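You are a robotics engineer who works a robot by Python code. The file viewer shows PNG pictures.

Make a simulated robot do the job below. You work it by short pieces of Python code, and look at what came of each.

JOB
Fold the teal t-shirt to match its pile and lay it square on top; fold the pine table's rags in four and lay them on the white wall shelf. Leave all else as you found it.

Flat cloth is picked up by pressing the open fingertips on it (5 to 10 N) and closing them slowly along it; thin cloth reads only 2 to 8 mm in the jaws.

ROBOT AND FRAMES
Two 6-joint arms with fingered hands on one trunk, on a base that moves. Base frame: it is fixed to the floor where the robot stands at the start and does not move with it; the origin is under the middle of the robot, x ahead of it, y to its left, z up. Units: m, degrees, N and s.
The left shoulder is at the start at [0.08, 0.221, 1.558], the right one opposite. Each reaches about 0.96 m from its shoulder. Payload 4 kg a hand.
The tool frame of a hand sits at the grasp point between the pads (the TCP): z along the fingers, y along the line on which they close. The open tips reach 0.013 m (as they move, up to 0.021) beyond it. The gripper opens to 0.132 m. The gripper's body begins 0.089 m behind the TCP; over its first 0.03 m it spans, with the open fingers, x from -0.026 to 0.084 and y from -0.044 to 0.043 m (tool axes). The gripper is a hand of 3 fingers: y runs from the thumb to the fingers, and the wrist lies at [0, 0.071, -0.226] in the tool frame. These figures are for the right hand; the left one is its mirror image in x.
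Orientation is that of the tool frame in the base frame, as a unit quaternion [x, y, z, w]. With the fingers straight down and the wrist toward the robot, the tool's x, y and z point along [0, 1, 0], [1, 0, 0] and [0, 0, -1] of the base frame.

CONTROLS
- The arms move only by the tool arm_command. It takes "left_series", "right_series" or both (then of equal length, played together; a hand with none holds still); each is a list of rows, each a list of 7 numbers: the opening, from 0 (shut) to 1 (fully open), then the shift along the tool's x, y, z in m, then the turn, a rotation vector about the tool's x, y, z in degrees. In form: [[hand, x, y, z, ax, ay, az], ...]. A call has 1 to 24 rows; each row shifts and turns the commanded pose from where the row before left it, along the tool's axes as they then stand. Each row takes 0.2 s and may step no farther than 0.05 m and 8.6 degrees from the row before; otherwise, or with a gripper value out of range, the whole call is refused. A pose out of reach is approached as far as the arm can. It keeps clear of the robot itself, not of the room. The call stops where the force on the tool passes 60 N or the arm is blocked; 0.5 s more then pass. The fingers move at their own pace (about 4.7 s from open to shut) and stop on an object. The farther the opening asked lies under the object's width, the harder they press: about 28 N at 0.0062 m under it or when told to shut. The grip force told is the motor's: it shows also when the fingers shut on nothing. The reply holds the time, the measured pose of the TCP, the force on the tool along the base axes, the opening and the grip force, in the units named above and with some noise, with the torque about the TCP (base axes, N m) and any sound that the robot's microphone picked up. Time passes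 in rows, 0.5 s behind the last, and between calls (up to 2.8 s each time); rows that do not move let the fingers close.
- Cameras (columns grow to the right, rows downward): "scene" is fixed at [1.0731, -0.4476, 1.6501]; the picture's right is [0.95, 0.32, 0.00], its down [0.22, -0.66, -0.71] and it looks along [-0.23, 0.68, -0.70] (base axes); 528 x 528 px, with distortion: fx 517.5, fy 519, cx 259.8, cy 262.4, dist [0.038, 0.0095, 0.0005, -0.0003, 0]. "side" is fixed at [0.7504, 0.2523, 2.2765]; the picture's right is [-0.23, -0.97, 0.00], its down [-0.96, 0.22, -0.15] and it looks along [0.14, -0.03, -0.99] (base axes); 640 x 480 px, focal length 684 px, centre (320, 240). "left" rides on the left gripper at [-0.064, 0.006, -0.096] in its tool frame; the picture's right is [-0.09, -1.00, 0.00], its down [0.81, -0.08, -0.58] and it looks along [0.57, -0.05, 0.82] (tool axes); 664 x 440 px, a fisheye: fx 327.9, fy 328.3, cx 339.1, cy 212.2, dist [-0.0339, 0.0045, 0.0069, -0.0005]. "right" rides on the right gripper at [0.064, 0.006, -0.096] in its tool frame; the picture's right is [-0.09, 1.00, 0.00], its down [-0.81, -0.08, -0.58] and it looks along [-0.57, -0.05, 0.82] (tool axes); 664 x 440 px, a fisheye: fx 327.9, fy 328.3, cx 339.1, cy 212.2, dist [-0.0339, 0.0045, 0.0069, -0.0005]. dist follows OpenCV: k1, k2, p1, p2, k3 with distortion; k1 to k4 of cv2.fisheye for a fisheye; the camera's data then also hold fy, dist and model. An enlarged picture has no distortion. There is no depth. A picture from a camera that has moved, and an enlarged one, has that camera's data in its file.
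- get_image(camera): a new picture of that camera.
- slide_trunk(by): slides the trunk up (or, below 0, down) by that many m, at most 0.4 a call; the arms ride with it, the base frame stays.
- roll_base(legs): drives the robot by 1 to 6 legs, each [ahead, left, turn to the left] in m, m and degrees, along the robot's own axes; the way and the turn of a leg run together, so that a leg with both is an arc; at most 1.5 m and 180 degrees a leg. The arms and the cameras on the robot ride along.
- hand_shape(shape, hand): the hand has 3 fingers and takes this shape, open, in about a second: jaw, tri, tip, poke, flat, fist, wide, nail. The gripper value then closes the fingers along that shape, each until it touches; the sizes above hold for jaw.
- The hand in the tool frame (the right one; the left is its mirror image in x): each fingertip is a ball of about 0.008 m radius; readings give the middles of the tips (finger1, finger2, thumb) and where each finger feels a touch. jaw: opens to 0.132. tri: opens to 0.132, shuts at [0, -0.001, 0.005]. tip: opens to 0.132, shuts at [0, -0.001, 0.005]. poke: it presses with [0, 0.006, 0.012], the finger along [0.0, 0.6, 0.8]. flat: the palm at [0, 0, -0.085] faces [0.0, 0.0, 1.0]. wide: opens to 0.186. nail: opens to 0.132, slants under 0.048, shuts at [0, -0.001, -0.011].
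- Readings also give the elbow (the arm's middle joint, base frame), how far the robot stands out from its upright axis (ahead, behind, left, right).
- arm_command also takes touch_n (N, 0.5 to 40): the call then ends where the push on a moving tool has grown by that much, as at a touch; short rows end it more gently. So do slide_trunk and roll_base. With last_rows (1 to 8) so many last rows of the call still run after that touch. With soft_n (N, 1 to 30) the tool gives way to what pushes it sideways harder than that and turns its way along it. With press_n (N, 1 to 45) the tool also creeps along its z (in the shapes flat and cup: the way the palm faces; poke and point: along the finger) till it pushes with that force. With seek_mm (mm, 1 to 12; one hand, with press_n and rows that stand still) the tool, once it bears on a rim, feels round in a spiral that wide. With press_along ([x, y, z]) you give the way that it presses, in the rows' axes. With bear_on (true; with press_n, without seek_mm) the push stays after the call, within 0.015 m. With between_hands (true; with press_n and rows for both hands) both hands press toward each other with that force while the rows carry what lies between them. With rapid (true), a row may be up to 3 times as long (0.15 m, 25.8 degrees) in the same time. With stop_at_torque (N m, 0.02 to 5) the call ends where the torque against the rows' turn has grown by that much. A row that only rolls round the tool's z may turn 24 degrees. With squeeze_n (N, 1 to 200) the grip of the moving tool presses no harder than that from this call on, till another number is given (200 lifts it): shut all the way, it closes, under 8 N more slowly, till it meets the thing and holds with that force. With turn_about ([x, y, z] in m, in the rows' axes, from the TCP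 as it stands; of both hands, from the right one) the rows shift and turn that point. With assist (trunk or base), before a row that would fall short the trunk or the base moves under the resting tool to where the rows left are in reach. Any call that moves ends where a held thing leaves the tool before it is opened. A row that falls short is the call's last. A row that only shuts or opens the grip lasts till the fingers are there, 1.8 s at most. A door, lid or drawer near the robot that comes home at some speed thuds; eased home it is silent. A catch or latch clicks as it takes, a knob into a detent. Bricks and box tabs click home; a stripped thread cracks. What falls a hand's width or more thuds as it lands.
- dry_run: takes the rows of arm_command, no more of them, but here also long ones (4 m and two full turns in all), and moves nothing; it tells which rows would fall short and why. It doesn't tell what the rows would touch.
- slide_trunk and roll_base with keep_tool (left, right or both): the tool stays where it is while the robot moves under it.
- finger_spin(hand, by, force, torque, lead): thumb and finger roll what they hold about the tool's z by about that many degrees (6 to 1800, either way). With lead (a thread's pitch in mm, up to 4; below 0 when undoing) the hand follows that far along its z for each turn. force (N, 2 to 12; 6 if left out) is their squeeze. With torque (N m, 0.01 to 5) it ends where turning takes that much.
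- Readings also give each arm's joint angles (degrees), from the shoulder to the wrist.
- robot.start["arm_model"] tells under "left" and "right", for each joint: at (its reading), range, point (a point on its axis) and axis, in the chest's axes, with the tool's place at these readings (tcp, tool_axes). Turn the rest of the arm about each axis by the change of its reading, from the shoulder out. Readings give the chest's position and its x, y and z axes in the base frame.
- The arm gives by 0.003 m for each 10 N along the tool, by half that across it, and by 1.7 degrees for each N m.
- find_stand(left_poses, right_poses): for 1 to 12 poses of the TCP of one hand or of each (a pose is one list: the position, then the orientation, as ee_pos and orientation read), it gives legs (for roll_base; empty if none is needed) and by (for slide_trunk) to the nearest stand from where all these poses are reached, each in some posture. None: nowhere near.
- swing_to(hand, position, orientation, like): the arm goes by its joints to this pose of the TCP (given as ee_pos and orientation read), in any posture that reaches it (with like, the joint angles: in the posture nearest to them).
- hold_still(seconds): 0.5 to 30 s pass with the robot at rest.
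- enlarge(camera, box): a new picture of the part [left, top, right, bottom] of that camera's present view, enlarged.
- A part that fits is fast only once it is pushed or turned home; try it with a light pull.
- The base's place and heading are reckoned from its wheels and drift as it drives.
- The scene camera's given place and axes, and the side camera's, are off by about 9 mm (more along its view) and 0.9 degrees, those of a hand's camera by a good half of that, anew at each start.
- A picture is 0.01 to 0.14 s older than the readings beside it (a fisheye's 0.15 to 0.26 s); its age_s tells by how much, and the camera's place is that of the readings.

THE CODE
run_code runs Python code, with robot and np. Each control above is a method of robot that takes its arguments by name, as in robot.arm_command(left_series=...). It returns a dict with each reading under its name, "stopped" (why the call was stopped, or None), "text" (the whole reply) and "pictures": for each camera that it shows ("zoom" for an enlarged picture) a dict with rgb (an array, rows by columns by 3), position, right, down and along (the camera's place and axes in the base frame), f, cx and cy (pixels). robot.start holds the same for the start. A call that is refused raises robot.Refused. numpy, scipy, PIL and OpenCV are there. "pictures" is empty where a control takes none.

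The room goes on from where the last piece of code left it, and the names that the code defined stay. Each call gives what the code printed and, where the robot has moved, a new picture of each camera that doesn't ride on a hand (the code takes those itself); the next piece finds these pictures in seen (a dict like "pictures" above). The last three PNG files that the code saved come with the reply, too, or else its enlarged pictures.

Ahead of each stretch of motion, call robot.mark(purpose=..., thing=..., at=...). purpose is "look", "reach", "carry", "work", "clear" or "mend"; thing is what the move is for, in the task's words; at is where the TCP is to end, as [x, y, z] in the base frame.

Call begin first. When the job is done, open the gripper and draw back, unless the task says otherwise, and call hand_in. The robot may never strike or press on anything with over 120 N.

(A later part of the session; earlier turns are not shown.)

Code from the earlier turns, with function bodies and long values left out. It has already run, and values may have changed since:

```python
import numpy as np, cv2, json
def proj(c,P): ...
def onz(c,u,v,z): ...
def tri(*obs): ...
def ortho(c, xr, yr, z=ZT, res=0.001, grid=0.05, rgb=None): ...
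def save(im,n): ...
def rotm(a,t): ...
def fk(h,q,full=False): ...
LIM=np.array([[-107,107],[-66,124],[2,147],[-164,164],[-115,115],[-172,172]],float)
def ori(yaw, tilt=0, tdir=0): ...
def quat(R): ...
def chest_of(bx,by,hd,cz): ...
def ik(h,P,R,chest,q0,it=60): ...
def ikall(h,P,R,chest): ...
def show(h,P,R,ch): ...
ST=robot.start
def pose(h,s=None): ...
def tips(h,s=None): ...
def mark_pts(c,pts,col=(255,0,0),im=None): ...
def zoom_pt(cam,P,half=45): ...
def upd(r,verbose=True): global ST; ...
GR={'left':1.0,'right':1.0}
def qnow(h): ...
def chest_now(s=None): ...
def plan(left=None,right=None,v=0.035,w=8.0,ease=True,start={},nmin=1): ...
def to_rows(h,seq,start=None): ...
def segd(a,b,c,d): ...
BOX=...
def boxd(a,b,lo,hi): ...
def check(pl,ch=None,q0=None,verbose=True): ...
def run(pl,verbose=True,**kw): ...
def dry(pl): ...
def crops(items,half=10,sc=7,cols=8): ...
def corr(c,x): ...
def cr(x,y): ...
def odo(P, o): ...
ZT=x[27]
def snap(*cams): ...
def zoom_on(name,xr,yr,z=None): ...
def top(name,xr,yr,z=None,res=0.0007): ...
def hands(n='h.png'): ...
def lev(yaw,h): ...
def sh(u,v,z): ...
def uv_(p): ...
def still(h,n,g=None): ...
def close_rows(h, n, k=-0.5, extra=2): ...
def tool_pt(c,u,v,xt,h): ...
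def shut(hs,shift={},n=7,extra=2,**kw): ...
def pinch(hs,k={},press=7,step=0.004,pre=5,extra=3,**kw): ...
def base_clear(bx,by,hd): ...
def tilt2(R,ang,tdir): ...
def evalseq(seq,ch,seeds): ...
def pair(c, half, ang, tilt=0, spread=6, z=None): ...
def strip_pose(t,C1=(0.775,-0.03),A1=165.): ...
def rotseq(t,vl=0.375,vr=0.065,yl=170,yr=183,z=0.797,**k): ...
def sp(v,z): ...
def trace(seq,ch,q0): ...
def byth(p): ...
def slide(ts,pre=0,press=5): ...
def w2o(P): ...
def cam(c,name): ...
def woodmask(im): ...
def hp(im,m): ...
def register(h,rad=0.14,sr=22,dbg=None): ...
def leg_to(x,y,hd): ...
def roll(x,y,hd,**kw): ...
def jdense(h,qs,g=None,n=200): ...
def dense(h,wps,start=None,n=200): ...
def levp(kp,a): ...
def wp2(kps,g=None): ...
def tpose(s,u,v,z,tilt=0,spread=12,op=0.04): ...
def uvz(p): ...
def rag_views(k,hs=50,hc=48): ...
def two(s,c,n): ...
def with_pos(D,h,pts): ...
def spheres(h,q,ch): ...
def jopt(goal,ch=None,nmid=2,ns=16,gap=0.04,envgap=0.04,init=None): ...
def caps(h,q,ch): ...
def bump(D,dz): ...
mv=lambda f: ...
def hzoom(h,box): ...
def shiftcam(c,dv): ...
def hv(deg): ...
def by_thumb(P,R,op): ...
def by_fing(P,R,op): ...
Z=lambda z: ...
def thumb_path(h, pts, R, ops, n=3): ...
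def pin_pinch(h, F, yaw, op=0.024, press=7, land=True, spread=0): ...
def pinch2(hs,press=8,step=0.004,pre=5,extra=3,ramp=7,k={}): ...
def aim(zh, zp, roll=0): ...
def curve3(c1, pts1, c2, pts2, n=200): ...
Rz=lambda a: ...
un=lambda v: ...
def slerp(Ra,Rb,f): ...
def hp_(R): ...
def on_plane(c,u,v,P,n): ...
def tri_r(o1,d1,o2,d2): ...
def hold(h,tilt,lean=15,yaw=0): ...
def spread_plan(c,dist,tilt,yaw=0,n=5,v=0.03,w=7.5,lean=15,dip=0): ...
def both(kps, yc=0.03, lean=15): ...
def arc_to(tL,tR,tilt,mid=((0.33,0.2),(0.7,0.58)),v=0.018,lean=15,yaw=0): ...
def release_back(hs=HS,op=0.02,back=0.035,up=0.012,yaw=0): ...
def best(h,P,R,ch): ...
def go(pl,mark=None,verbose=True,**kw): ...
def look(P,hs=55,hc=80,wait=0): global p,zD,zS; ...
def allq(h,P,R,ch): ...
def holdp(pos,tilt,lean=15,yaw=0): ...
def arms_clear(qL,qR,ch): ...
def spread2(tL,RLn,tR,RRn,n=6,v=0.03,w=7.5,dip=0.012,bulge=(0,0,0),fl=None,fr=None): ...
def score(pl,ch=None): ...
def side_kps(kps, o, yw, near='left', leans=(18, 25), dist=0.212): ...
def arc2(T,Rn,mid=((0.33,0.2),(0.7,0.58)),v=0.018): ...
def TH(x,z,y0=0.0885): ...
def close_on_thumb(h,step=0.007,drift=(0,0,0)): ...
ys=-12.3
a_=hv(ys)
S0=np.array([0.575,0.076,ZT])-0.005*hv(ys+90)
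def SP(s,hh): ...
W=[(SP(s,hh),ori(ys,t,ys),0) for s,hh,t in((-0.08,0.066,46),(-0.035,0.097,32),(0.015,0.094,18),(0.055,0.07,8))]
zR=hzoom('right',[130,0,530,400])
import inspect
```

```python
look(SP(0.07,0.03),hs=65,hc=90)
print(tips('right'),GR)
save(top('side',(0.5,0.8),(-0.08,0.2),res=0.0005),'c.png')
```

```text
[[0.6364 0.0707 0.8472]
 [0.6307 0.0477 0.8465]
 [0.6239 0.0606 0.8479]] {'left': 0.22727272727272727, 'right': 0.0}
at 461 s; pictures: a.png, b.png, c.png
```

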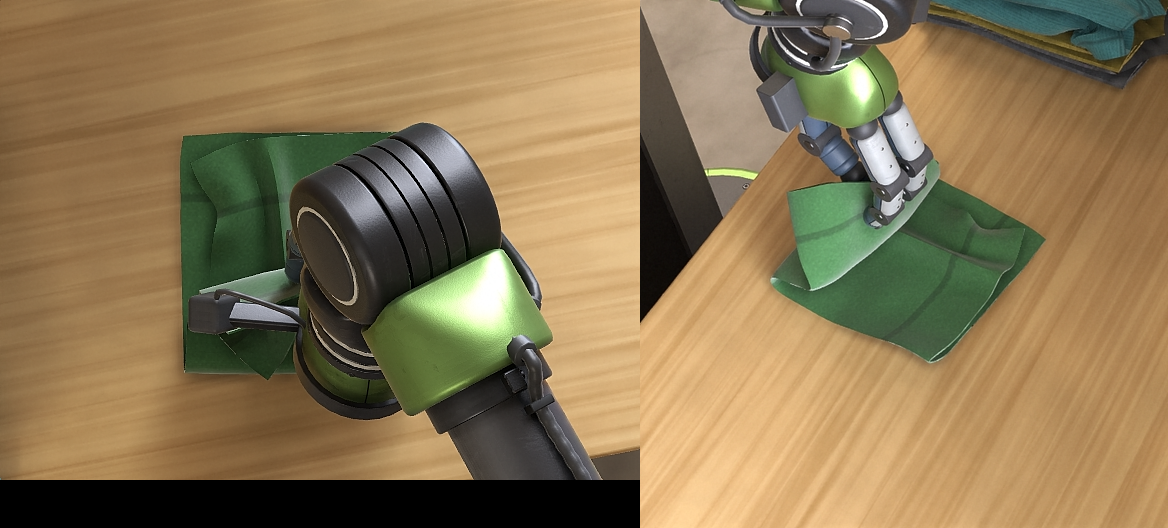

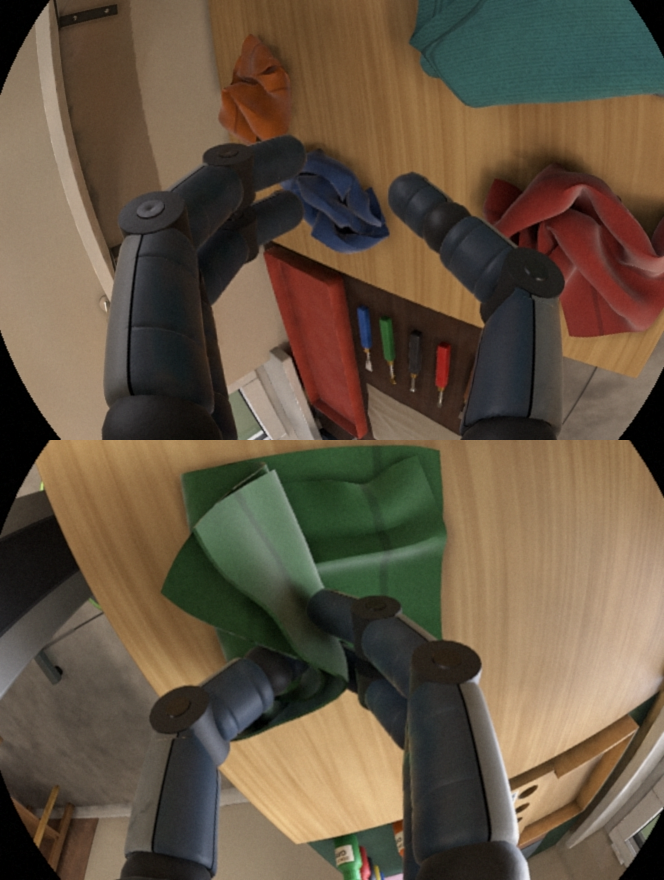

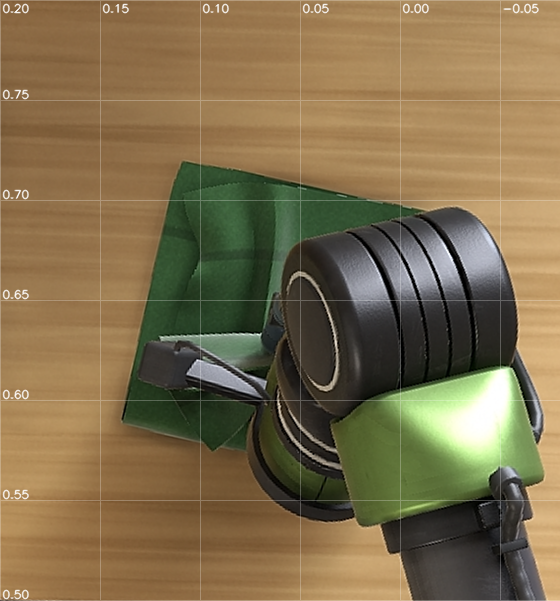

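```python
print(LIM)
ch=chest_now();print(ch)
for s,hh in [(0.09,0.035),(0.105,0.03)]:
  for yaw in [-12.3,-25,0]:
    for t in [0,-5,-10,-15,-20,-25,-30]:
        R=ori(yaw,t,yaw)
        q,e=ik('right',SP(s,hh),R,ch,qnow('right'))
        print(s,yaw,t,np.round(q).astype(int),round(e,4))
print(ST.get('text','')[:1500] if isinstance(ST,dict) else ST)
```

```text
[[-107.  107.]
 [ -66.  124.]
 [   2.  147.]
 [-164.  164.]
 [-115.  115.]
 [-172.  172.]]
(array([0.2659, 0.1915, 1.5613]), array([[ 1.    ,  0.0028,  0.001 ],
       [-0.0028,  1.    ,  0.0002],
       [-0.001 , -0.0002,  1.    ]]))
0.09 -12.3 0 [ -10    8   62   15 -107   22] 0.0
0.09 -12.3 -5 [  -9   12   56   16 -110   21] 0.0
0.09 -12.3 -10 [  -8   16   47   16 -111   19] 0.0
0.09 -12.3 -15 [  -7   22   36   17 -111   17] 0.0001
0.09 -12.3 -20 [  -6   32   16   17 -106   14] 0.004
0.09 -12.3 -25 [  -6   37    5   16 -105   12] 0.0253
0.09 -12.3 -30 [  -5   38    5   17 -107   12] 0.0404
0.09 -25 0 [  -8    6   64   21 -105   32] 0.0
0.09 -25 -5 [  -6   10   58   23 -107   30] 0.0
0.09 -25 -10 [  -5   14   51   24 -109   28] 0.0002
0.09 -25 -15 [  -4   19   41   25 -110   26] 0.0
0.09 -25 -20 [  -3   27   24   25 -107   22] 0.0002
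0.09 -25 -25 [  -2   37    5   24 -103   18] 0.0189
0.09 -25 -30 [  -1   37    5   25 -107   17] 0.0325
0.09 0 0 [ -12    8   61    8 -109   12] 0.0
0.09 0 -5 [ -11   13   54    9 -111   11] 0.0001
0.09 0 -10 [ -11   18   45    9 -112   10] 0.0
0.09 0 -15 [ -11   25   32    9 -111    9] 0.0
0.09 0 -20 [ -10   36    8    9 -104    7] 0.0119
0.09 0 -25 [ -10   38    5    9 -106    7] 0.027
0.09 0 -30 [ -10   38    5    9 -107    7] 0.0485
0.105 -12.3 0 [  -9   11   57   14 -106   20] 0.0
0.105 -12.3 -5 [  -8   15   50   15 -108   19] 0.0002
0.105 -12.3 -10 [  -7   20   40   16 -108   18] 0.0
0.105 -12.3 -15 [  -7   30   21   16 -104   15] 0.0001
0.105 -12.3 -20 [  -6   38    5   16 -101   12] 0.0204
0.105 -12.3 -25 [  -5   38    5   16 -105   12] 0.0362
0.105 -12.3 -30 [  -5   38    5   16 -107   12] 0.0499
0.105 -25 0 [  -7    9   59   20 -103   30] 0.0
0.105 -25 -5 [  -6   13   52   22 -105   29] 0.0001
0.105 -25 -10 [  -4   18   44   23 -107   27] 0.0
0.105 -25 -15 [  -3   25   31   24 -106   24] 0.0
0.105 -25 -20 [  -2   35    9   23 -100   19] 0.0126
0.105 -25 -25 [  -1   37    5   24 -103   18] 0.0314
0.105 -25 -30 [  -1   37    5   24 -106   17] 0.0435
0.105 0 0 [ -11   11   56    7 -107   11] 0.0
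0.105 0 -5 [ -11   16   48    8 -109   10] 0.0
0.105 0 -10 [ -10   22   37    8 -109    9] 0.0001
0.105 0 -15 [ -10   35   12    8 -101    7] 0.0017
0.105 0 -20 [  -9   38    5    8 -103    6] 0.0247
0.105 0 -25 [  -9   38    5    8 -106    6] 0.0374
0.105 0 -30 [  -9   39    5    8 -107    6] 0.0564
time_s: 460.5
left_ee_pos: [0.6909, 0.4694, 0.9709]
left_orientation: [0.758, 0.528, 0.22, 0.314]
left_contact_force: [0.6, 2.0, -0.4]
left_ft_torque: [-0.21, -0.07, -0.18]
left_opening: 0.0281
left_finger_force: 0.1
left_shape: jaw
left_fingertips: [[-0.0118, 0.0228, 0.0065], [0.0112, 0.0238, 0.0063], [0.0005, -0.0237, 0.005]]
left_joint angles: [21.6, -18.7, 0.0, 112.8, 3.3, -90.1, -41.6]
left_elbow: [0.266, 0.381, 1.194]
right_ee_pos: [0.628, 0.0598, 0.8523]
right_orientation: [0.776, 0.627, 0.045, 0.054]
right_contact_force: [0.3, -0.5, 0.1]
right_ft_torque: [0.07, 0.06, 0.0]
right_opening: 0.0
right_finger_force: 28.2
right_shape: jaw
right_fingertips: [[0.0124, 0.0052, 0.0059], [-0.0113, 0.0043, 0.0064], [-0.0001, -0.0048, 0.0038]]
right_joint angles: [-14.3, -5.6, 0.0, 85.4, 14.4, -108.3, 27.3]
right_elbow: [0.345, -0.03, 1.185]
right joints allow a turn about the tool's z of: [130.0, -200.0]
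trunk travel left (down, up): [-0.814, 0.026]
robot x, y, heading: [0.2646, 0.1903, -0.3]
stands out: [0.46, 0.29, 0.37, 0.31]
chest position: [0.2659, 0.1915, 1.5613]
chest axes: [[1.0, -0.0028, -0.001], [0.0028, 1.0, -0.0002], [0.001, 0.0002, 1.0]]
at 461 s; pictures: none, as the robot has not moved
```

```python
pl=plan(right=[(SP(0.078,0.055),ori(ys,0,ys),0),(SP(0.093,0.034),ori(ys,-9,ys),0)],v=0.015,w=4)
r=go(pl,('work','green rag'))
look(SP(0.07,0.02),hs=65,hc=80)
save(top('side',(0.5,0.8),(-0.08,0.2),res=0.0005),'c.png')
```

```text
rows 6 bad [] 0 margin {'right': (3, 4, 2)} dq {'right': 9} arms (np.float64(0.286), 'cam', 'cam', 0) env (np.float64(0.094), 'L', 'fing', 'red', 0) qend {'right': [-8, 16, 48, 16, -110, 19]}
t 462.4 stopped None
  left [0.6908 0.4694 0.971 ] F [0.7, 1.7, -0.3] open 0.0281 ff 0.1 q [21.7, -18.8, 0.0, 113.0, 3.3, -90.1, -41.6]
  right [0.6644 0.051  0.8161] F [-0.3, 0.4, 0.4] open 0.0 ff 28.0 q [-8.0, 14.9, 0.0, 49.9, 16.3, -111.1, 19.6]
  >> ["right joints allow a turn about the tool's z of: [150.0, -200.0]"]
at 462 s; pictures: scene, side, a.png, b.png, c.png
```

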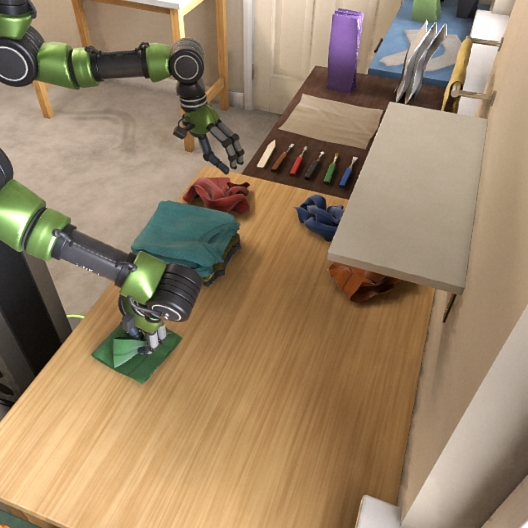

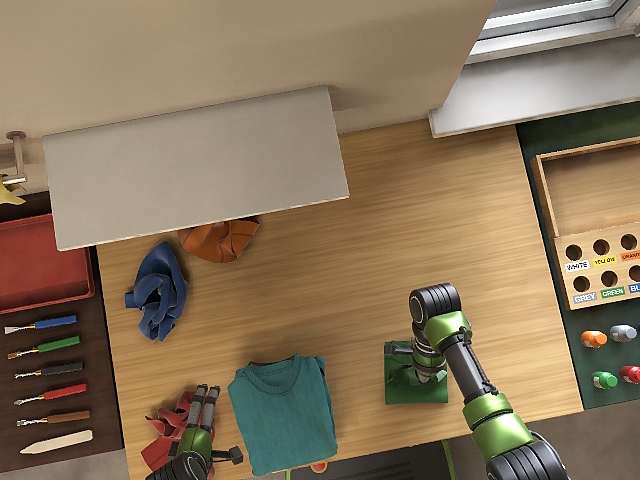

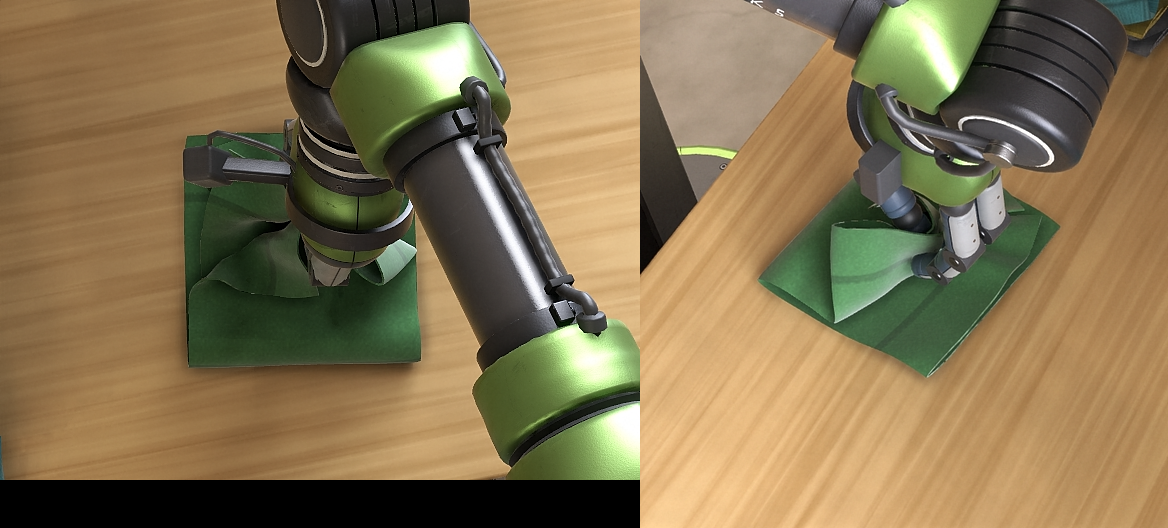

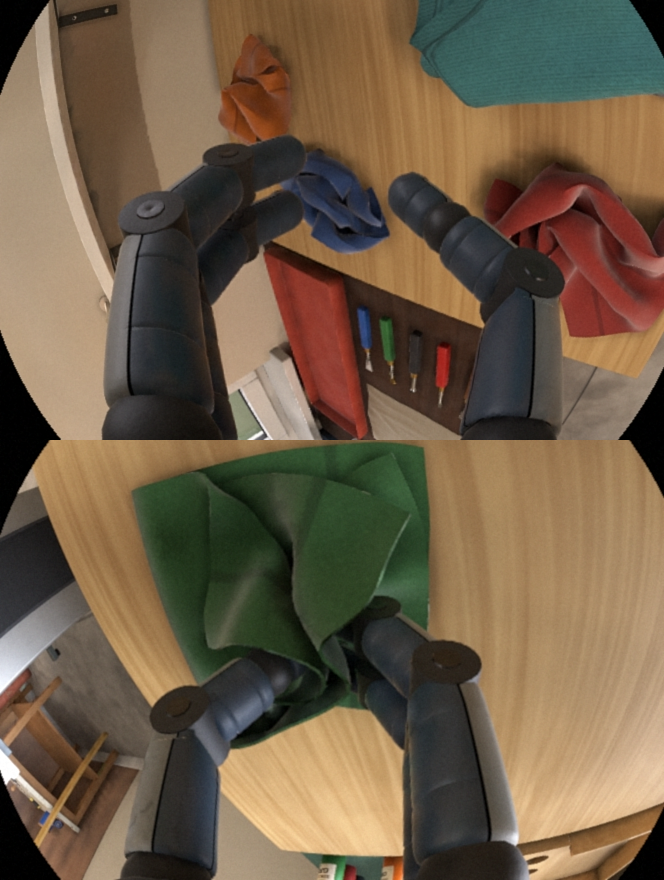

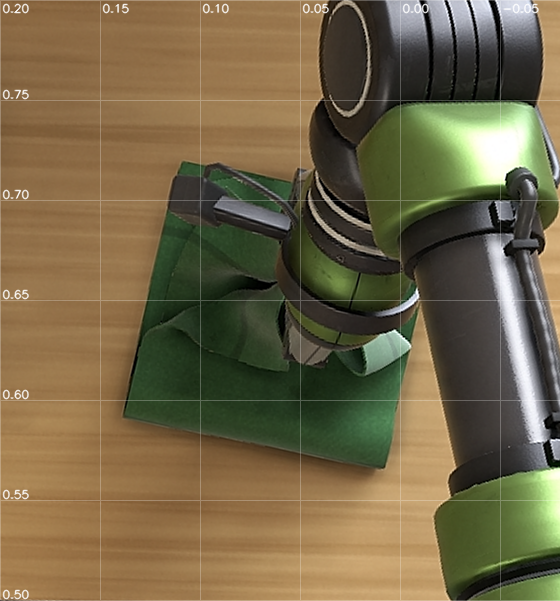

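```python
R1=ori(ys,-10,ys)
P1=SP(0.103,0.027)
t1=P1+R1@np.array([0,-0.007,0.004])
print(t1)
seq=[(SP(0.098,0.031),R1,0),(P1,R1,0),(P1,R1,0)]
for o in [0.006,0.012,0.018,0.024,0.03,0.036,0.042,0.042]:
    R=ori(ys,-10+6*o/0.042,ys)
    seq.append((by_thumb(t1,R,max(o-0.005,-0.004)),R,o/0.132))
pl={'right':seq}
r=go(pl,('work','green rag'))
look(SP(0.07,0.02),hs=65,hc=80,wait=0.5)
save(top('side',(0.5,0.8),(-0.08,0.2),res=0.0005),'c.png')
```

```text
[0.6672 0.0508 0.8062]
rows 11 bad [] 0 margin {'right': (6, 4, 0)} dq {'right': 7} arms (np.float64(0.321), 'upper', 'upper', 0) env (np.float64(0.095), 'L', 'fing', 'red', 0) qend {'right': [-7, 18, 45, 14, -105, 18]}
t 464.8 stopped None
  left [0.6909 0.4694 0.9709] F [0.6, 1.8, 0.0] open 0.0281 ff 0.0 q [21.7, -18.8, 0.0, 112.9, 3.3, -90.1, -41.6]
  right [0.694  0.045  0.8077] F [-0.1, -0.2, 0.7] open 0.0414 ff 0.1 q [-7.6, 17.4, 0.0, 46.2, 14.1, -105.4, 18.5]
  >> ["right joints allow a turn about the tool's z of: [150.0, -200.0]"]
at 466 s; pictures: scene, side, a.png, b.png, c.png
```

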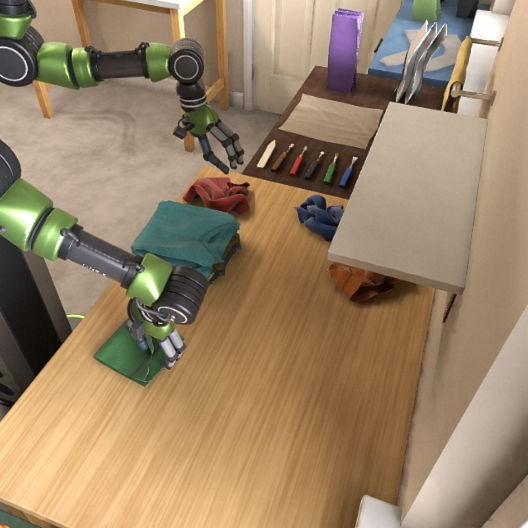

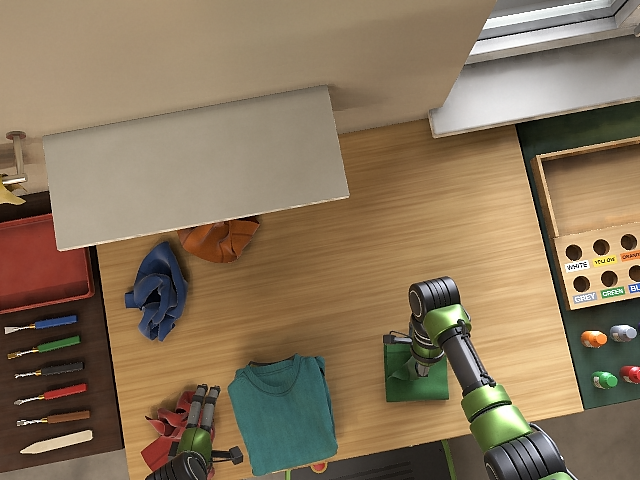

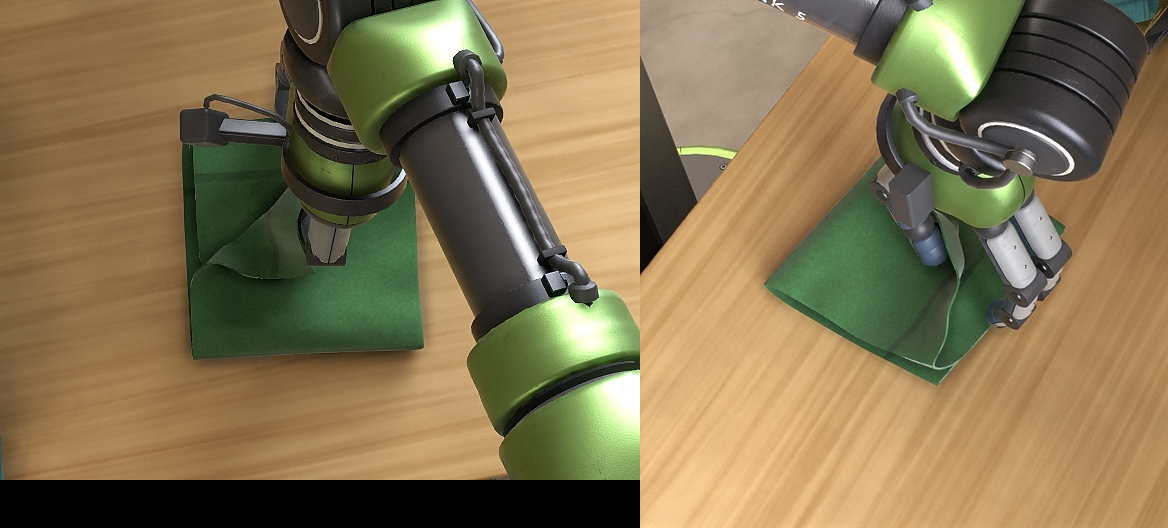

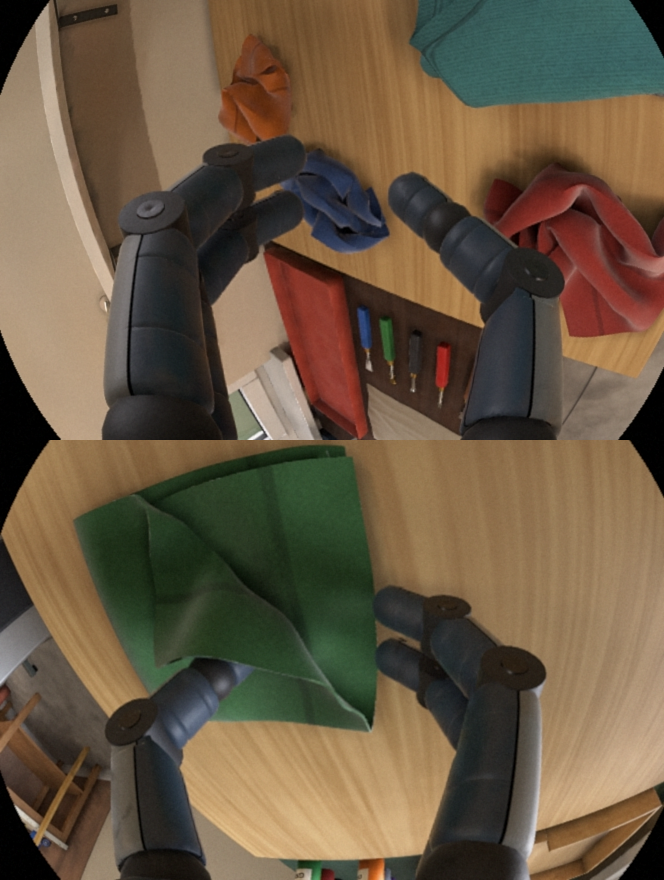

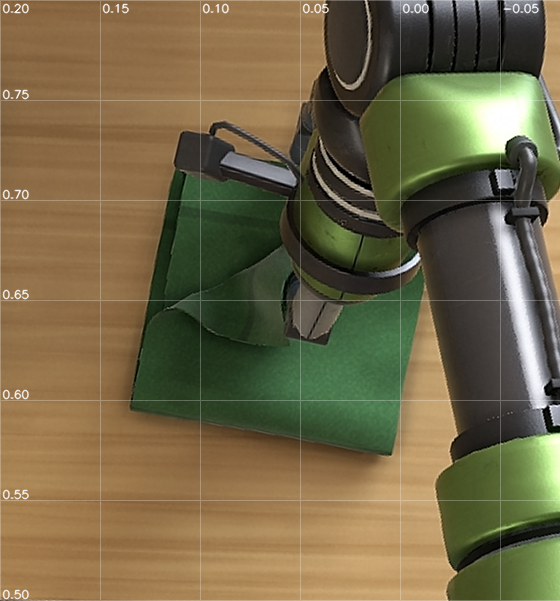

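```python
op=0.042;g=op/0.132
W=[((0.683,0.067,0.807),-4),((0.712,0.09,0.809),-2),((0.735,0.098,0.822),3),((0.738,0.098,0.85),10)]
pl=plan(right=[(by_thumb(t,ori(ys,tl,ys),op),ori(ys,tl,ys),op) for t,tl in W],v=0.014,w=4)
r=go(pl,('clear','green rag'))
look(SP(0.07,0.01),hs=55,hc=70,wait=0)
save(top('side',(0.5,0.8),(-0.08,0.2),res=0.0005),'c.png')
```

```text
rows 11 bad [] 0 margin {'right': (11, 4, 0)} dq {'right': 11} arms (np.float64(0.276), 'fing', 'cam', 10) env (np.float64(0.094), 'L', 'fing', 'red', 0) qend {'right': [-14, 17, 59, 13, -103, 26]}
t 468.2 stopped None
  left [0.6911 0.4695 0.9707] F [0.9, 1.9, -0.1] open 0.0281 ff 0.1 q [21.7, -18.8, 0.0, 112.9, 3.3, -90.1, -41.6]
  right [0.7669 0.0921 0.8595] F [0.7, -0.5, -0.5] open 0.0418 ff 0.1 q [-14.5, 16.2, 0.0, 60.3, 13.3, -103.2, 26.3]
  >> ["right joints allow a turn about the tool's z of: [140.0, -200.0]"]
at 468 s; pictures: scene, side, a.png, b.png, c.png
```

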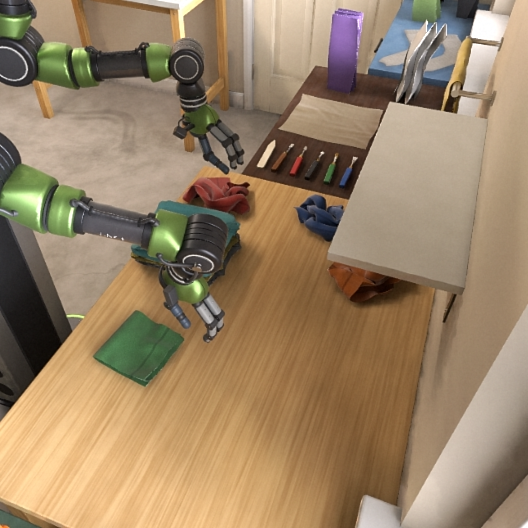

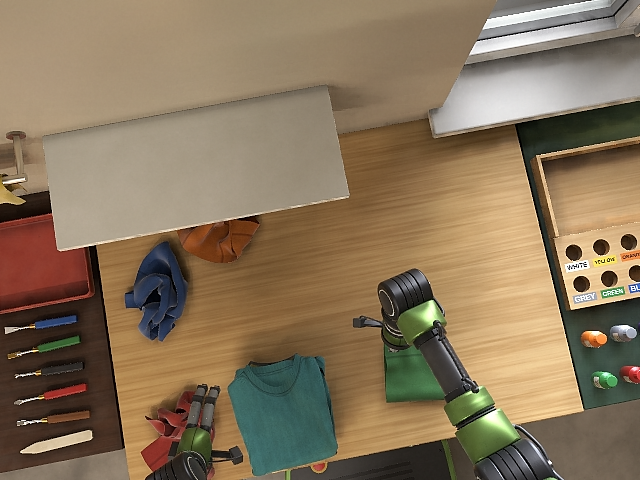

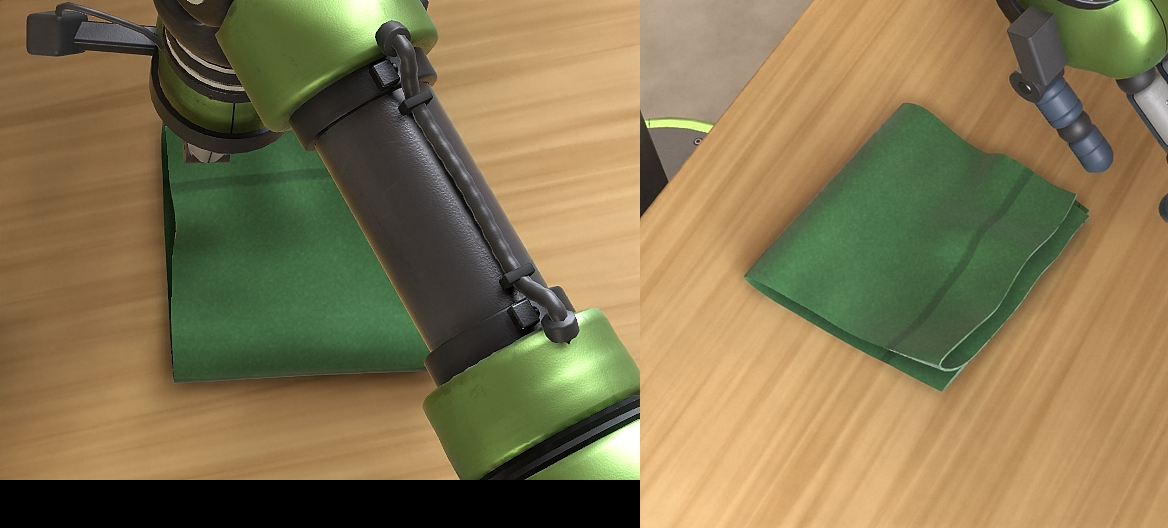

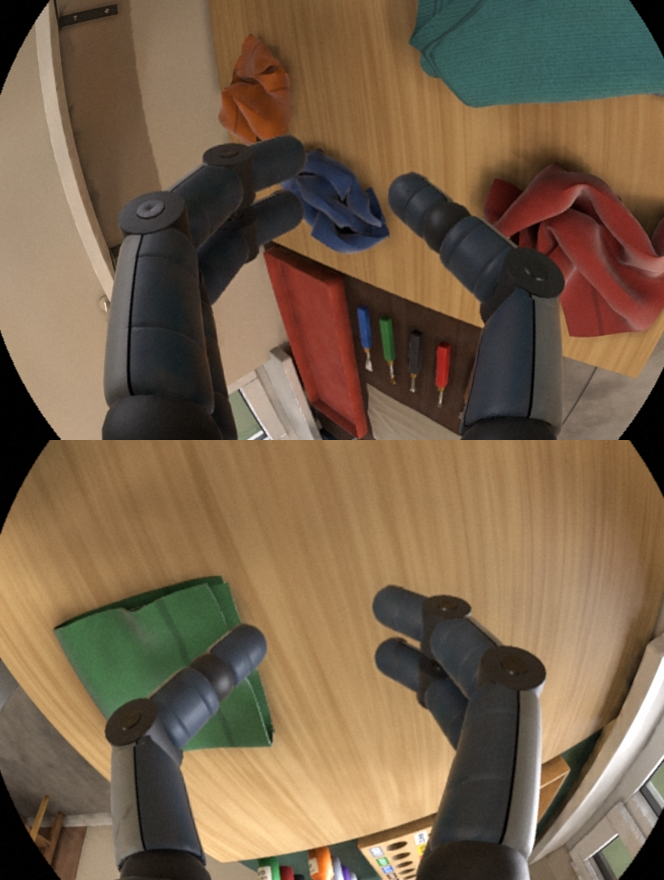

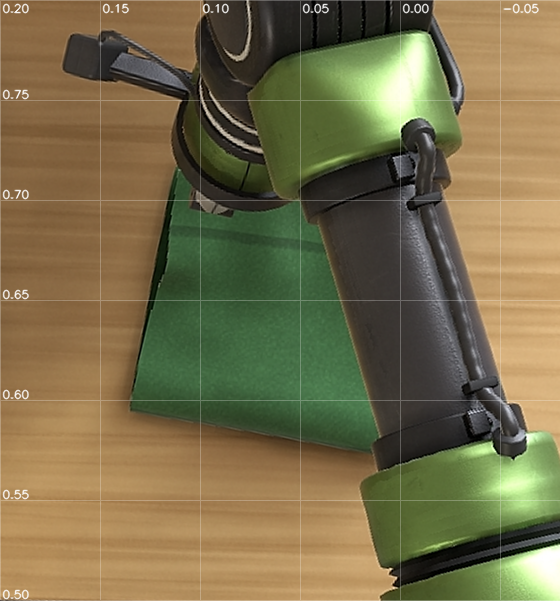

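```python
def zb(name,u,v,h=16): return cam(robot.enlarge(camera=name,box=[int(u-h),int(v-h),int(u+h),int(v+h)])['pictures']['zoom'],name)
SC=[zb('scene',*uv) for uv in [(329,253),(465,287),(388,104),(487,117)]]
SD=[zb('side',*uv) for uv in [(349,196),(328,87),(57,248),(42,135)]]
print(SC[0]['rgb'].shape,SD[0]['rgb'].shape)
def tile(L,sz=300): return np.hstack([cv2.resize(np.ascontiguousarray(c['rgb']),(sz,int(sz*c['rgb'].shape[0]/c['rgb'].shape[1])),interpolation=cv2.INTER_AREA) for c in L])
save(np.vstack([tile(SC),tile(SD)]),'a.png')
zS=cam(zoom_pt('scene',SP(0.07,0.01),52),'scene');zD=cam(zoom_pt('side',SP(0.07,0.01),45),'side');two(zD,zS,'b.png')
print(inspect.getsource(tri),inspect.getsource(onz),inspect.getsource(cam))
```

```text
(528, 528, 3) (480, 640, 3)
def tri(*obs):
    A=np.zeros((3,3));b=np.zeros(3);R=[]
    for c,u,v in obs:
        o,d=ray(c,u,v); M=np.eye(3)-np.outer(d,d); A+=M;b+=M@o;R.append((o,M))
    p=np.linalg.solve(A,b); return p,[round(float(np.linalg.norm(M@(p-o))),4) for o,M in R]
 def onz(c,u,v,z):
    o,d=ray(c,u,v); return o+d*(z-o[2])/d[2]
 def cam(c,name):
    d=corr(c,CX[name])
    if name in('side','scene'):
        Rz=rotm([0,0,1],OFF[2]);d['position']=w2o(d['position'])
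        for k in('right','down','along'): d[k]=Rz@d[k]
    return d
at 468 s; pictures: a.png, b.png
```

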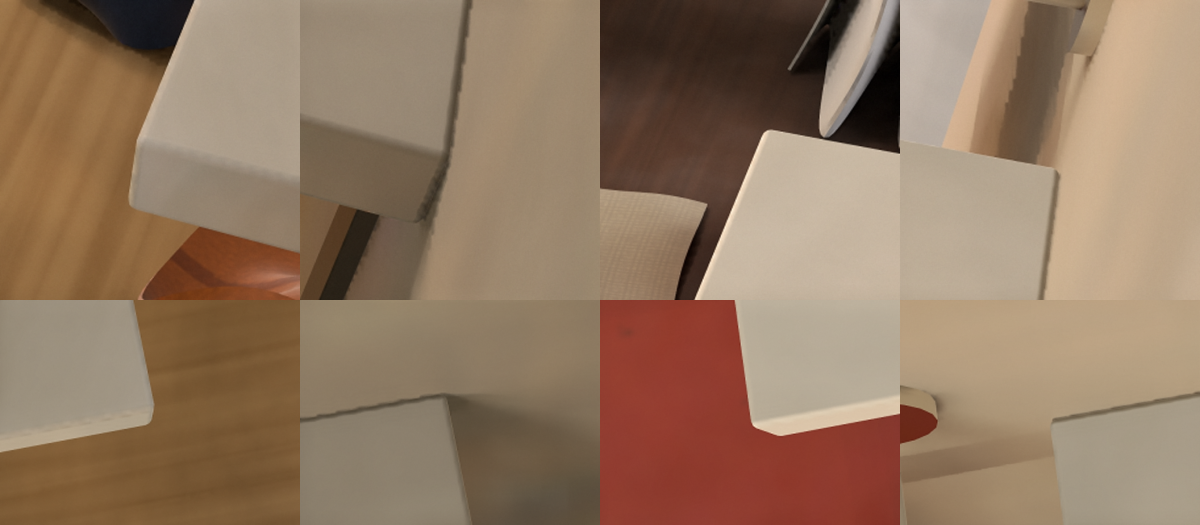

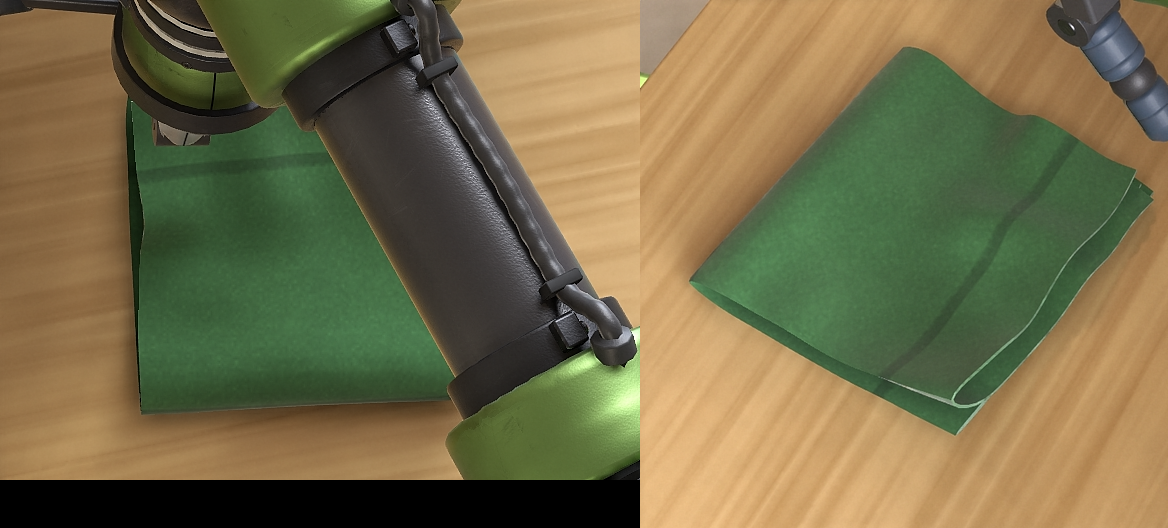

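```python
ks=528/300;kd=640/300
sc=[(137,137),(146,152),(165,129),(158,170)]
sd=[(154,109),(148,94),(152,126),(151,122)]
SH=[]
for i in range(4):
    P,e=tri((SC[i],sc[i][0]*ks,sc[i][1]*ks),(SD[i],sd[i][0]*kd,sd[i][1]*kd));SH.append(P);print(P,e)
print('lower FR',tri((SC[0],128*ks,207*ks),(SD[0],150*kd,124*kd)))
print('crease L', tri((zS,902-640,47),(zD,141,412)), 'top wrinkle',tri((zS,1020-640,115),(zD,143,222)),'stripe',tri((zS,1076-640,140),(zD,137,173)))
for uv in [(690,281),(956,435),(1153,195)]: print(onz(zS,uv[0]-640,uv[1],ZT+0.006))
print(onz(zD,141,412,ZT+0.01),onz(zD,447,401,ZT+0.01),onz(zD,290,407,ZT+0.01))
print(BOX)
```

```text
[0.9883 0.1397 1.0917] [0.0007, 0.0007]
[1.1958 0.1322 1.093 ] [0.0013, 0.0013]
[1.0055 0.6571 1.0878] [0.0002, 0.0002]
[1.2135 0.6497 1.0878] [0.0008, 0.0008]
lower FR (array([0.9884, 0.14  , 1.074 ]), [0.0008, 0.0008])
crease L (array([0.5964, 0.136 , 0.7918]), [0.0006, 0.0006]) top wrinkle (array([0.6657, 0.117 , 0.7984]), [0.0027, 0.0027]) stripe (array([0.6873, 0.1158, 0.7921]), [0.0004, 0.0004])
[0.5735 0.0061 0.7879]
[ 0.704  -0.021   0.7879]
[0.7273 0.1039 0.7879]
[0.5959 0.1357 0.7919] [0.5734 0.0164 0.7919] [0.5848 0.0777 0.7919]
{'shelf': ([0.995, 0.13, 1.055], [1.25, 0.66, 1.085]), 'table': ([0.5, -0.27, 0.7], [1.2, 0.71, 0.78]), 'wall': ([1.19, -1, 0], [2, 2, 3]), 'sill': ([1.1, -1, 0.8], [1.3, -0.06, 0.93]), 'pile': ([0.515, 0.24, 0.7], [0.745, 0.45, 0.842]), 'red': ([0.52, 0.49, 0.7], [0.72, 0.67, 0.85]), 'blue': ([0.83, 0.49, 0.7], [1.04, 0.64, 0.85])}
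at 468 s; pictures: none, as the robot has not moved
```

```python
BOX['shelf']=([0.988,0.132,1.07],[1.25,0.66,1.091]);ZS=1.09
yp=-11;CR=np.array([0.5835,0.0705,ZT]);ap=hv(yp)
op=0.046;Rg=ori(yp,7,yp)
W=[(CR+ap*0.05+Z(0.065),9),(CR-ap*0.011+Z(0.042),7),(CR-ap*0.013+Z(0.0115),7)]
pl=plan(right=[(by_thumb(t,ori(yp,tl,yp),op),ori(yp,tl,yp),op) for t,tl in W],v=0.03,w=6)
r=go(pl,('reach','green rag'))
print(tips('right'))
look(CR+ap*0.04+Z(0.01),hs=55,hc=60,wait=0)
```

```text
rows 9 bad [] 0 margin {'right': (6, 4, 4)} dq {'right': 6} arms (np.float64(0.279), 'fing', 'cam', 0) env (np.float64(0.093), 'R', 'palm', 'table', 8) qend {'right': [-17, -5, 75, 15, -100, 26]}
t 470.4 stopped None
  left [0.6912 0.4694 0.9708] F [0.6, 2.0, -0.2] open 0.0281 ff 0.0 q [21.6, -18.7, 0.0, 112.8, 3.3, -90.2, -41.6]
  right [0.6013 0.0668 0.8012] F [0.4, -0.5, 0.5] open 0.0456 ff 0.1 q [-16.8, -5.6, 0.0, 76.1, 14.7, -99.9, 26.5]
  >> ["right joints allow a turn about the tool's z of: [130.0, -200.0]"]
[[0.6334 0.0721 0.8004]
 [0.6301 0.0494 0.8004]
 [0.5709 0.0726 0.7932]]
at 470 s; pictures: scene, side, a.png, b.png
```

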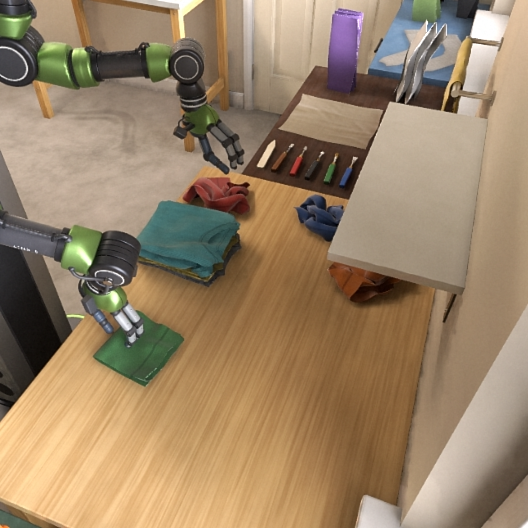

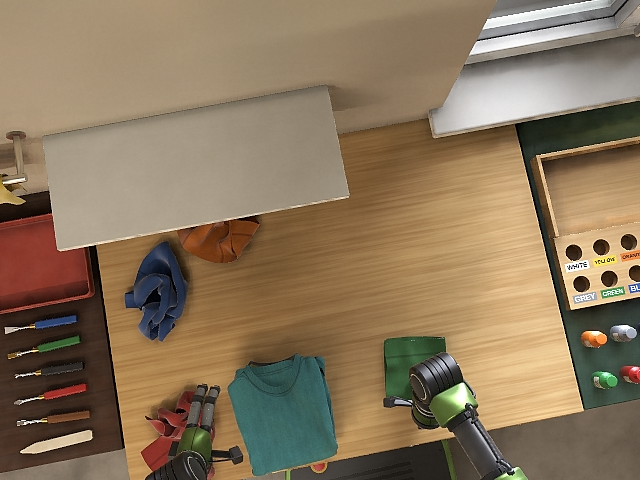

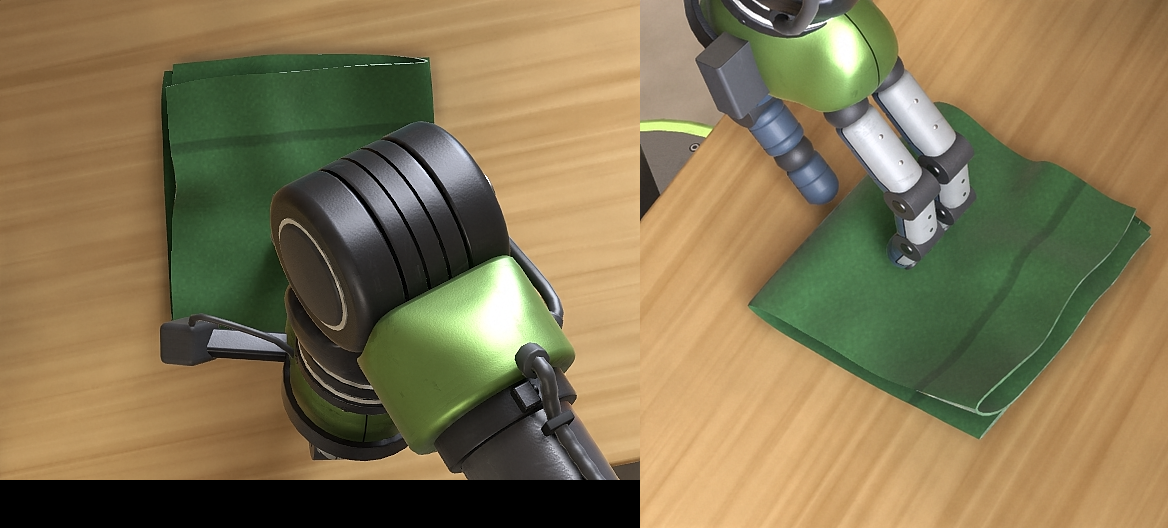

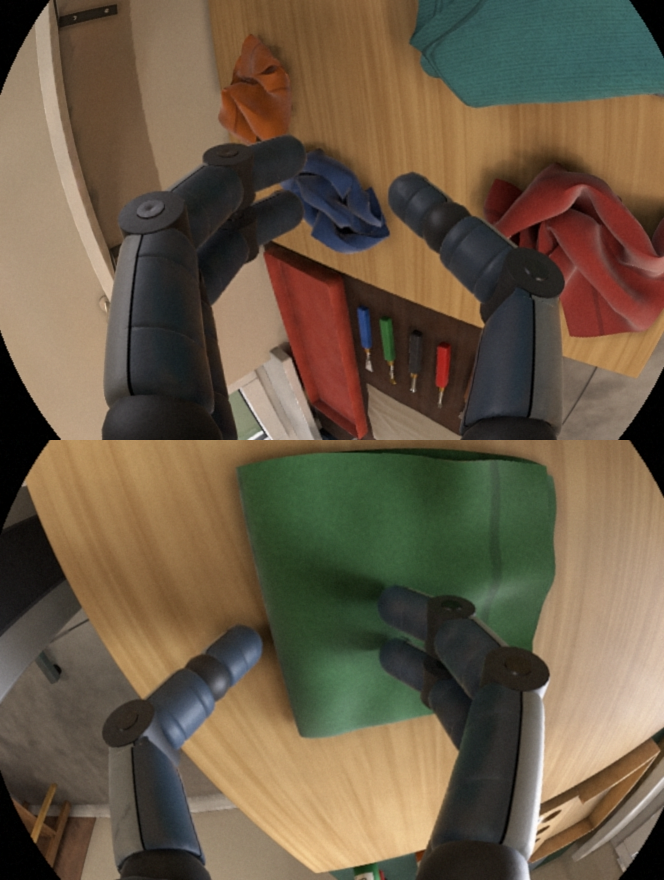

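```python
def thumb_in(h,o1,press=4,step=0.004,pre=4,dt=0,k=0.5,extra=1):
    p0,R0=pose(h);o0=GR[h]*0.132;yd=np.degrees(np.arctan2(R0[1,1],R0[0,1]));n=int(np.ceil((o0-o1)/step));seq=[(p0,R0,GR[h])]*pre
    for i in range(1,n+1):
        o=o0+(o1-o0)*i/n
        seq.append((p0+hv(yd)*k*(o0-o),tilt2(R0,dt*i/n,yd),o/0.132))
    return run({h:seq+seq[-1:]*extra},press_n=press)
robot.mark(purpose='reach',thing='green rag',at=[0.614,0.064,0.796])
r=thumb_in('right',0.02,press=4,dt=3)
print(tips('right'),r['right_fingertips'])
look(CR+ap*0.04+Z(0.01),hs=55,hc=50,wait=0)
```

```text
t 473.5 stopped None
  left [0.6907 0.4695 0.9709] F [0.7, 2.3, 0.0] open 0.0281 ff 0.1 q [21.6, -18.7, 0.0, 112.8, 3.3, -90.1, -41.6]
  right [0.6147 0.0644 0.7975] F [-0.3, -1.2, 8.9] open 0.0205 ff 0.0 q [-16.4, -5.1, 0.0, 75.1, 13.6, -97.1, 25.7]
  >> ["right joints allow a turn about the tool's z of: [130.0, -200.0]"]
[[0.6352 0.0723 0.7953]
 [0.6295 0.0486 0.7958]
 [0.597  0.0679 0.7898]] [[0.0117, 0.0179, 0.0053], [-0.0126, 0.0171, 0.0046], [0.0, -0.0191, 0.0045]]
at 473 s; pictures: scene, side, a.png, b.png
```

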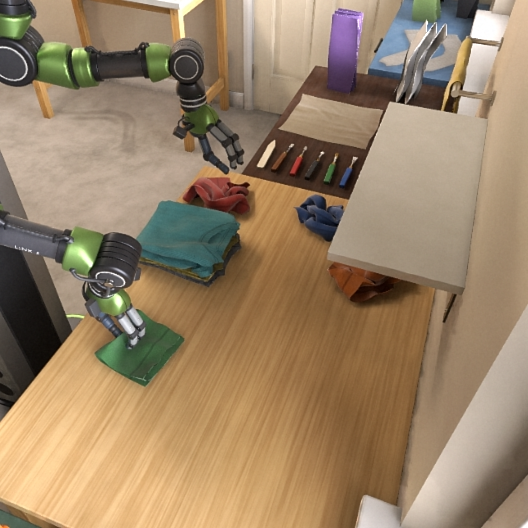

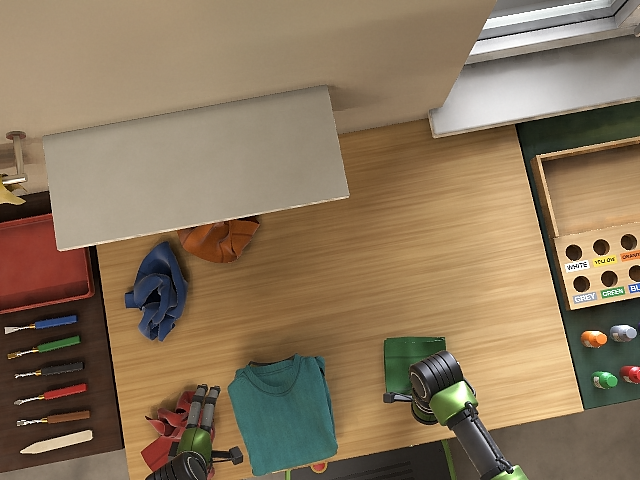

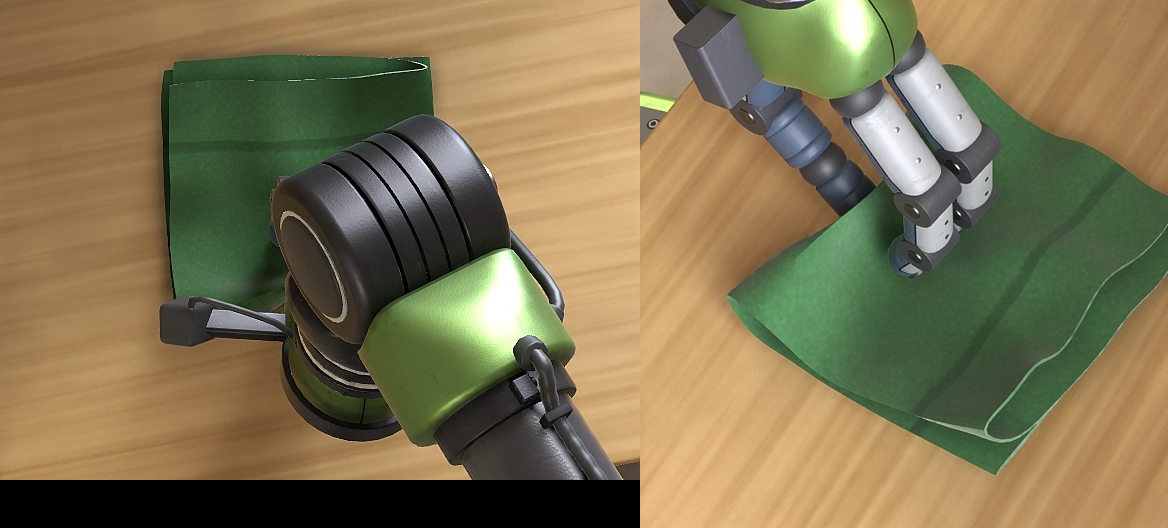

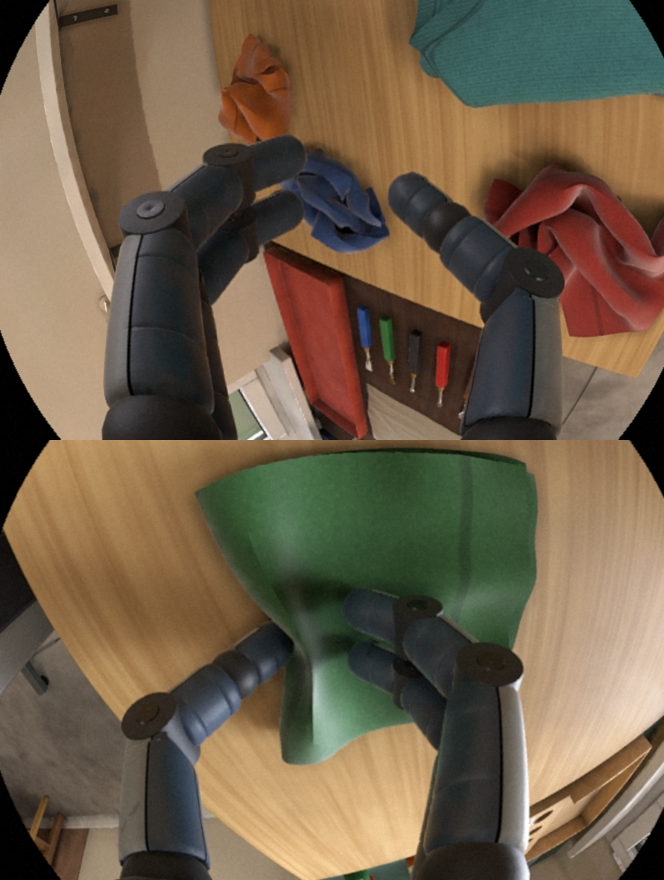

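```python
r=thumb_in('right',0.0,press=4,dt=10,pre=0,extra=3)
print(tips('right'),r['right_fingertips'])
look(CR+ap*0.04+Z(0.01),hs=55,hc=50,wait=0)
```

```text
t 475.2 stopped None
  left [0.6907 0.4695 0.971 ] F [0.9, 2.0, -0.1] open 0.0281 ff 0.0 q [21.6, -18.7, 0.0, 112.8, 3.3, -90.2, -41.6]
  right [0.6236 0.0628 0.7972] F [-0.2, -0.3, 2.9] open 0.0129 ff 28.3 q [-19.5, -9.5, 0.0, 79.7, 10.0, -87.5, 28.6]
  >> ["right joints allow a turn about the tool's z of: [120.0, -220.0]"]
[[0.6364 0.0724 0.7975]
 [0.6316 0.0485 0.798 ]
 [0.6181 0.0637 0.7954]] [[0.0119, 0.0101, 0.0034], [-0.0125, 0.0103, 0.0029], [-0.0002, -0.0058, -0.0002]]
at 475 s; pictures: scene, side, a.png, b.png
```

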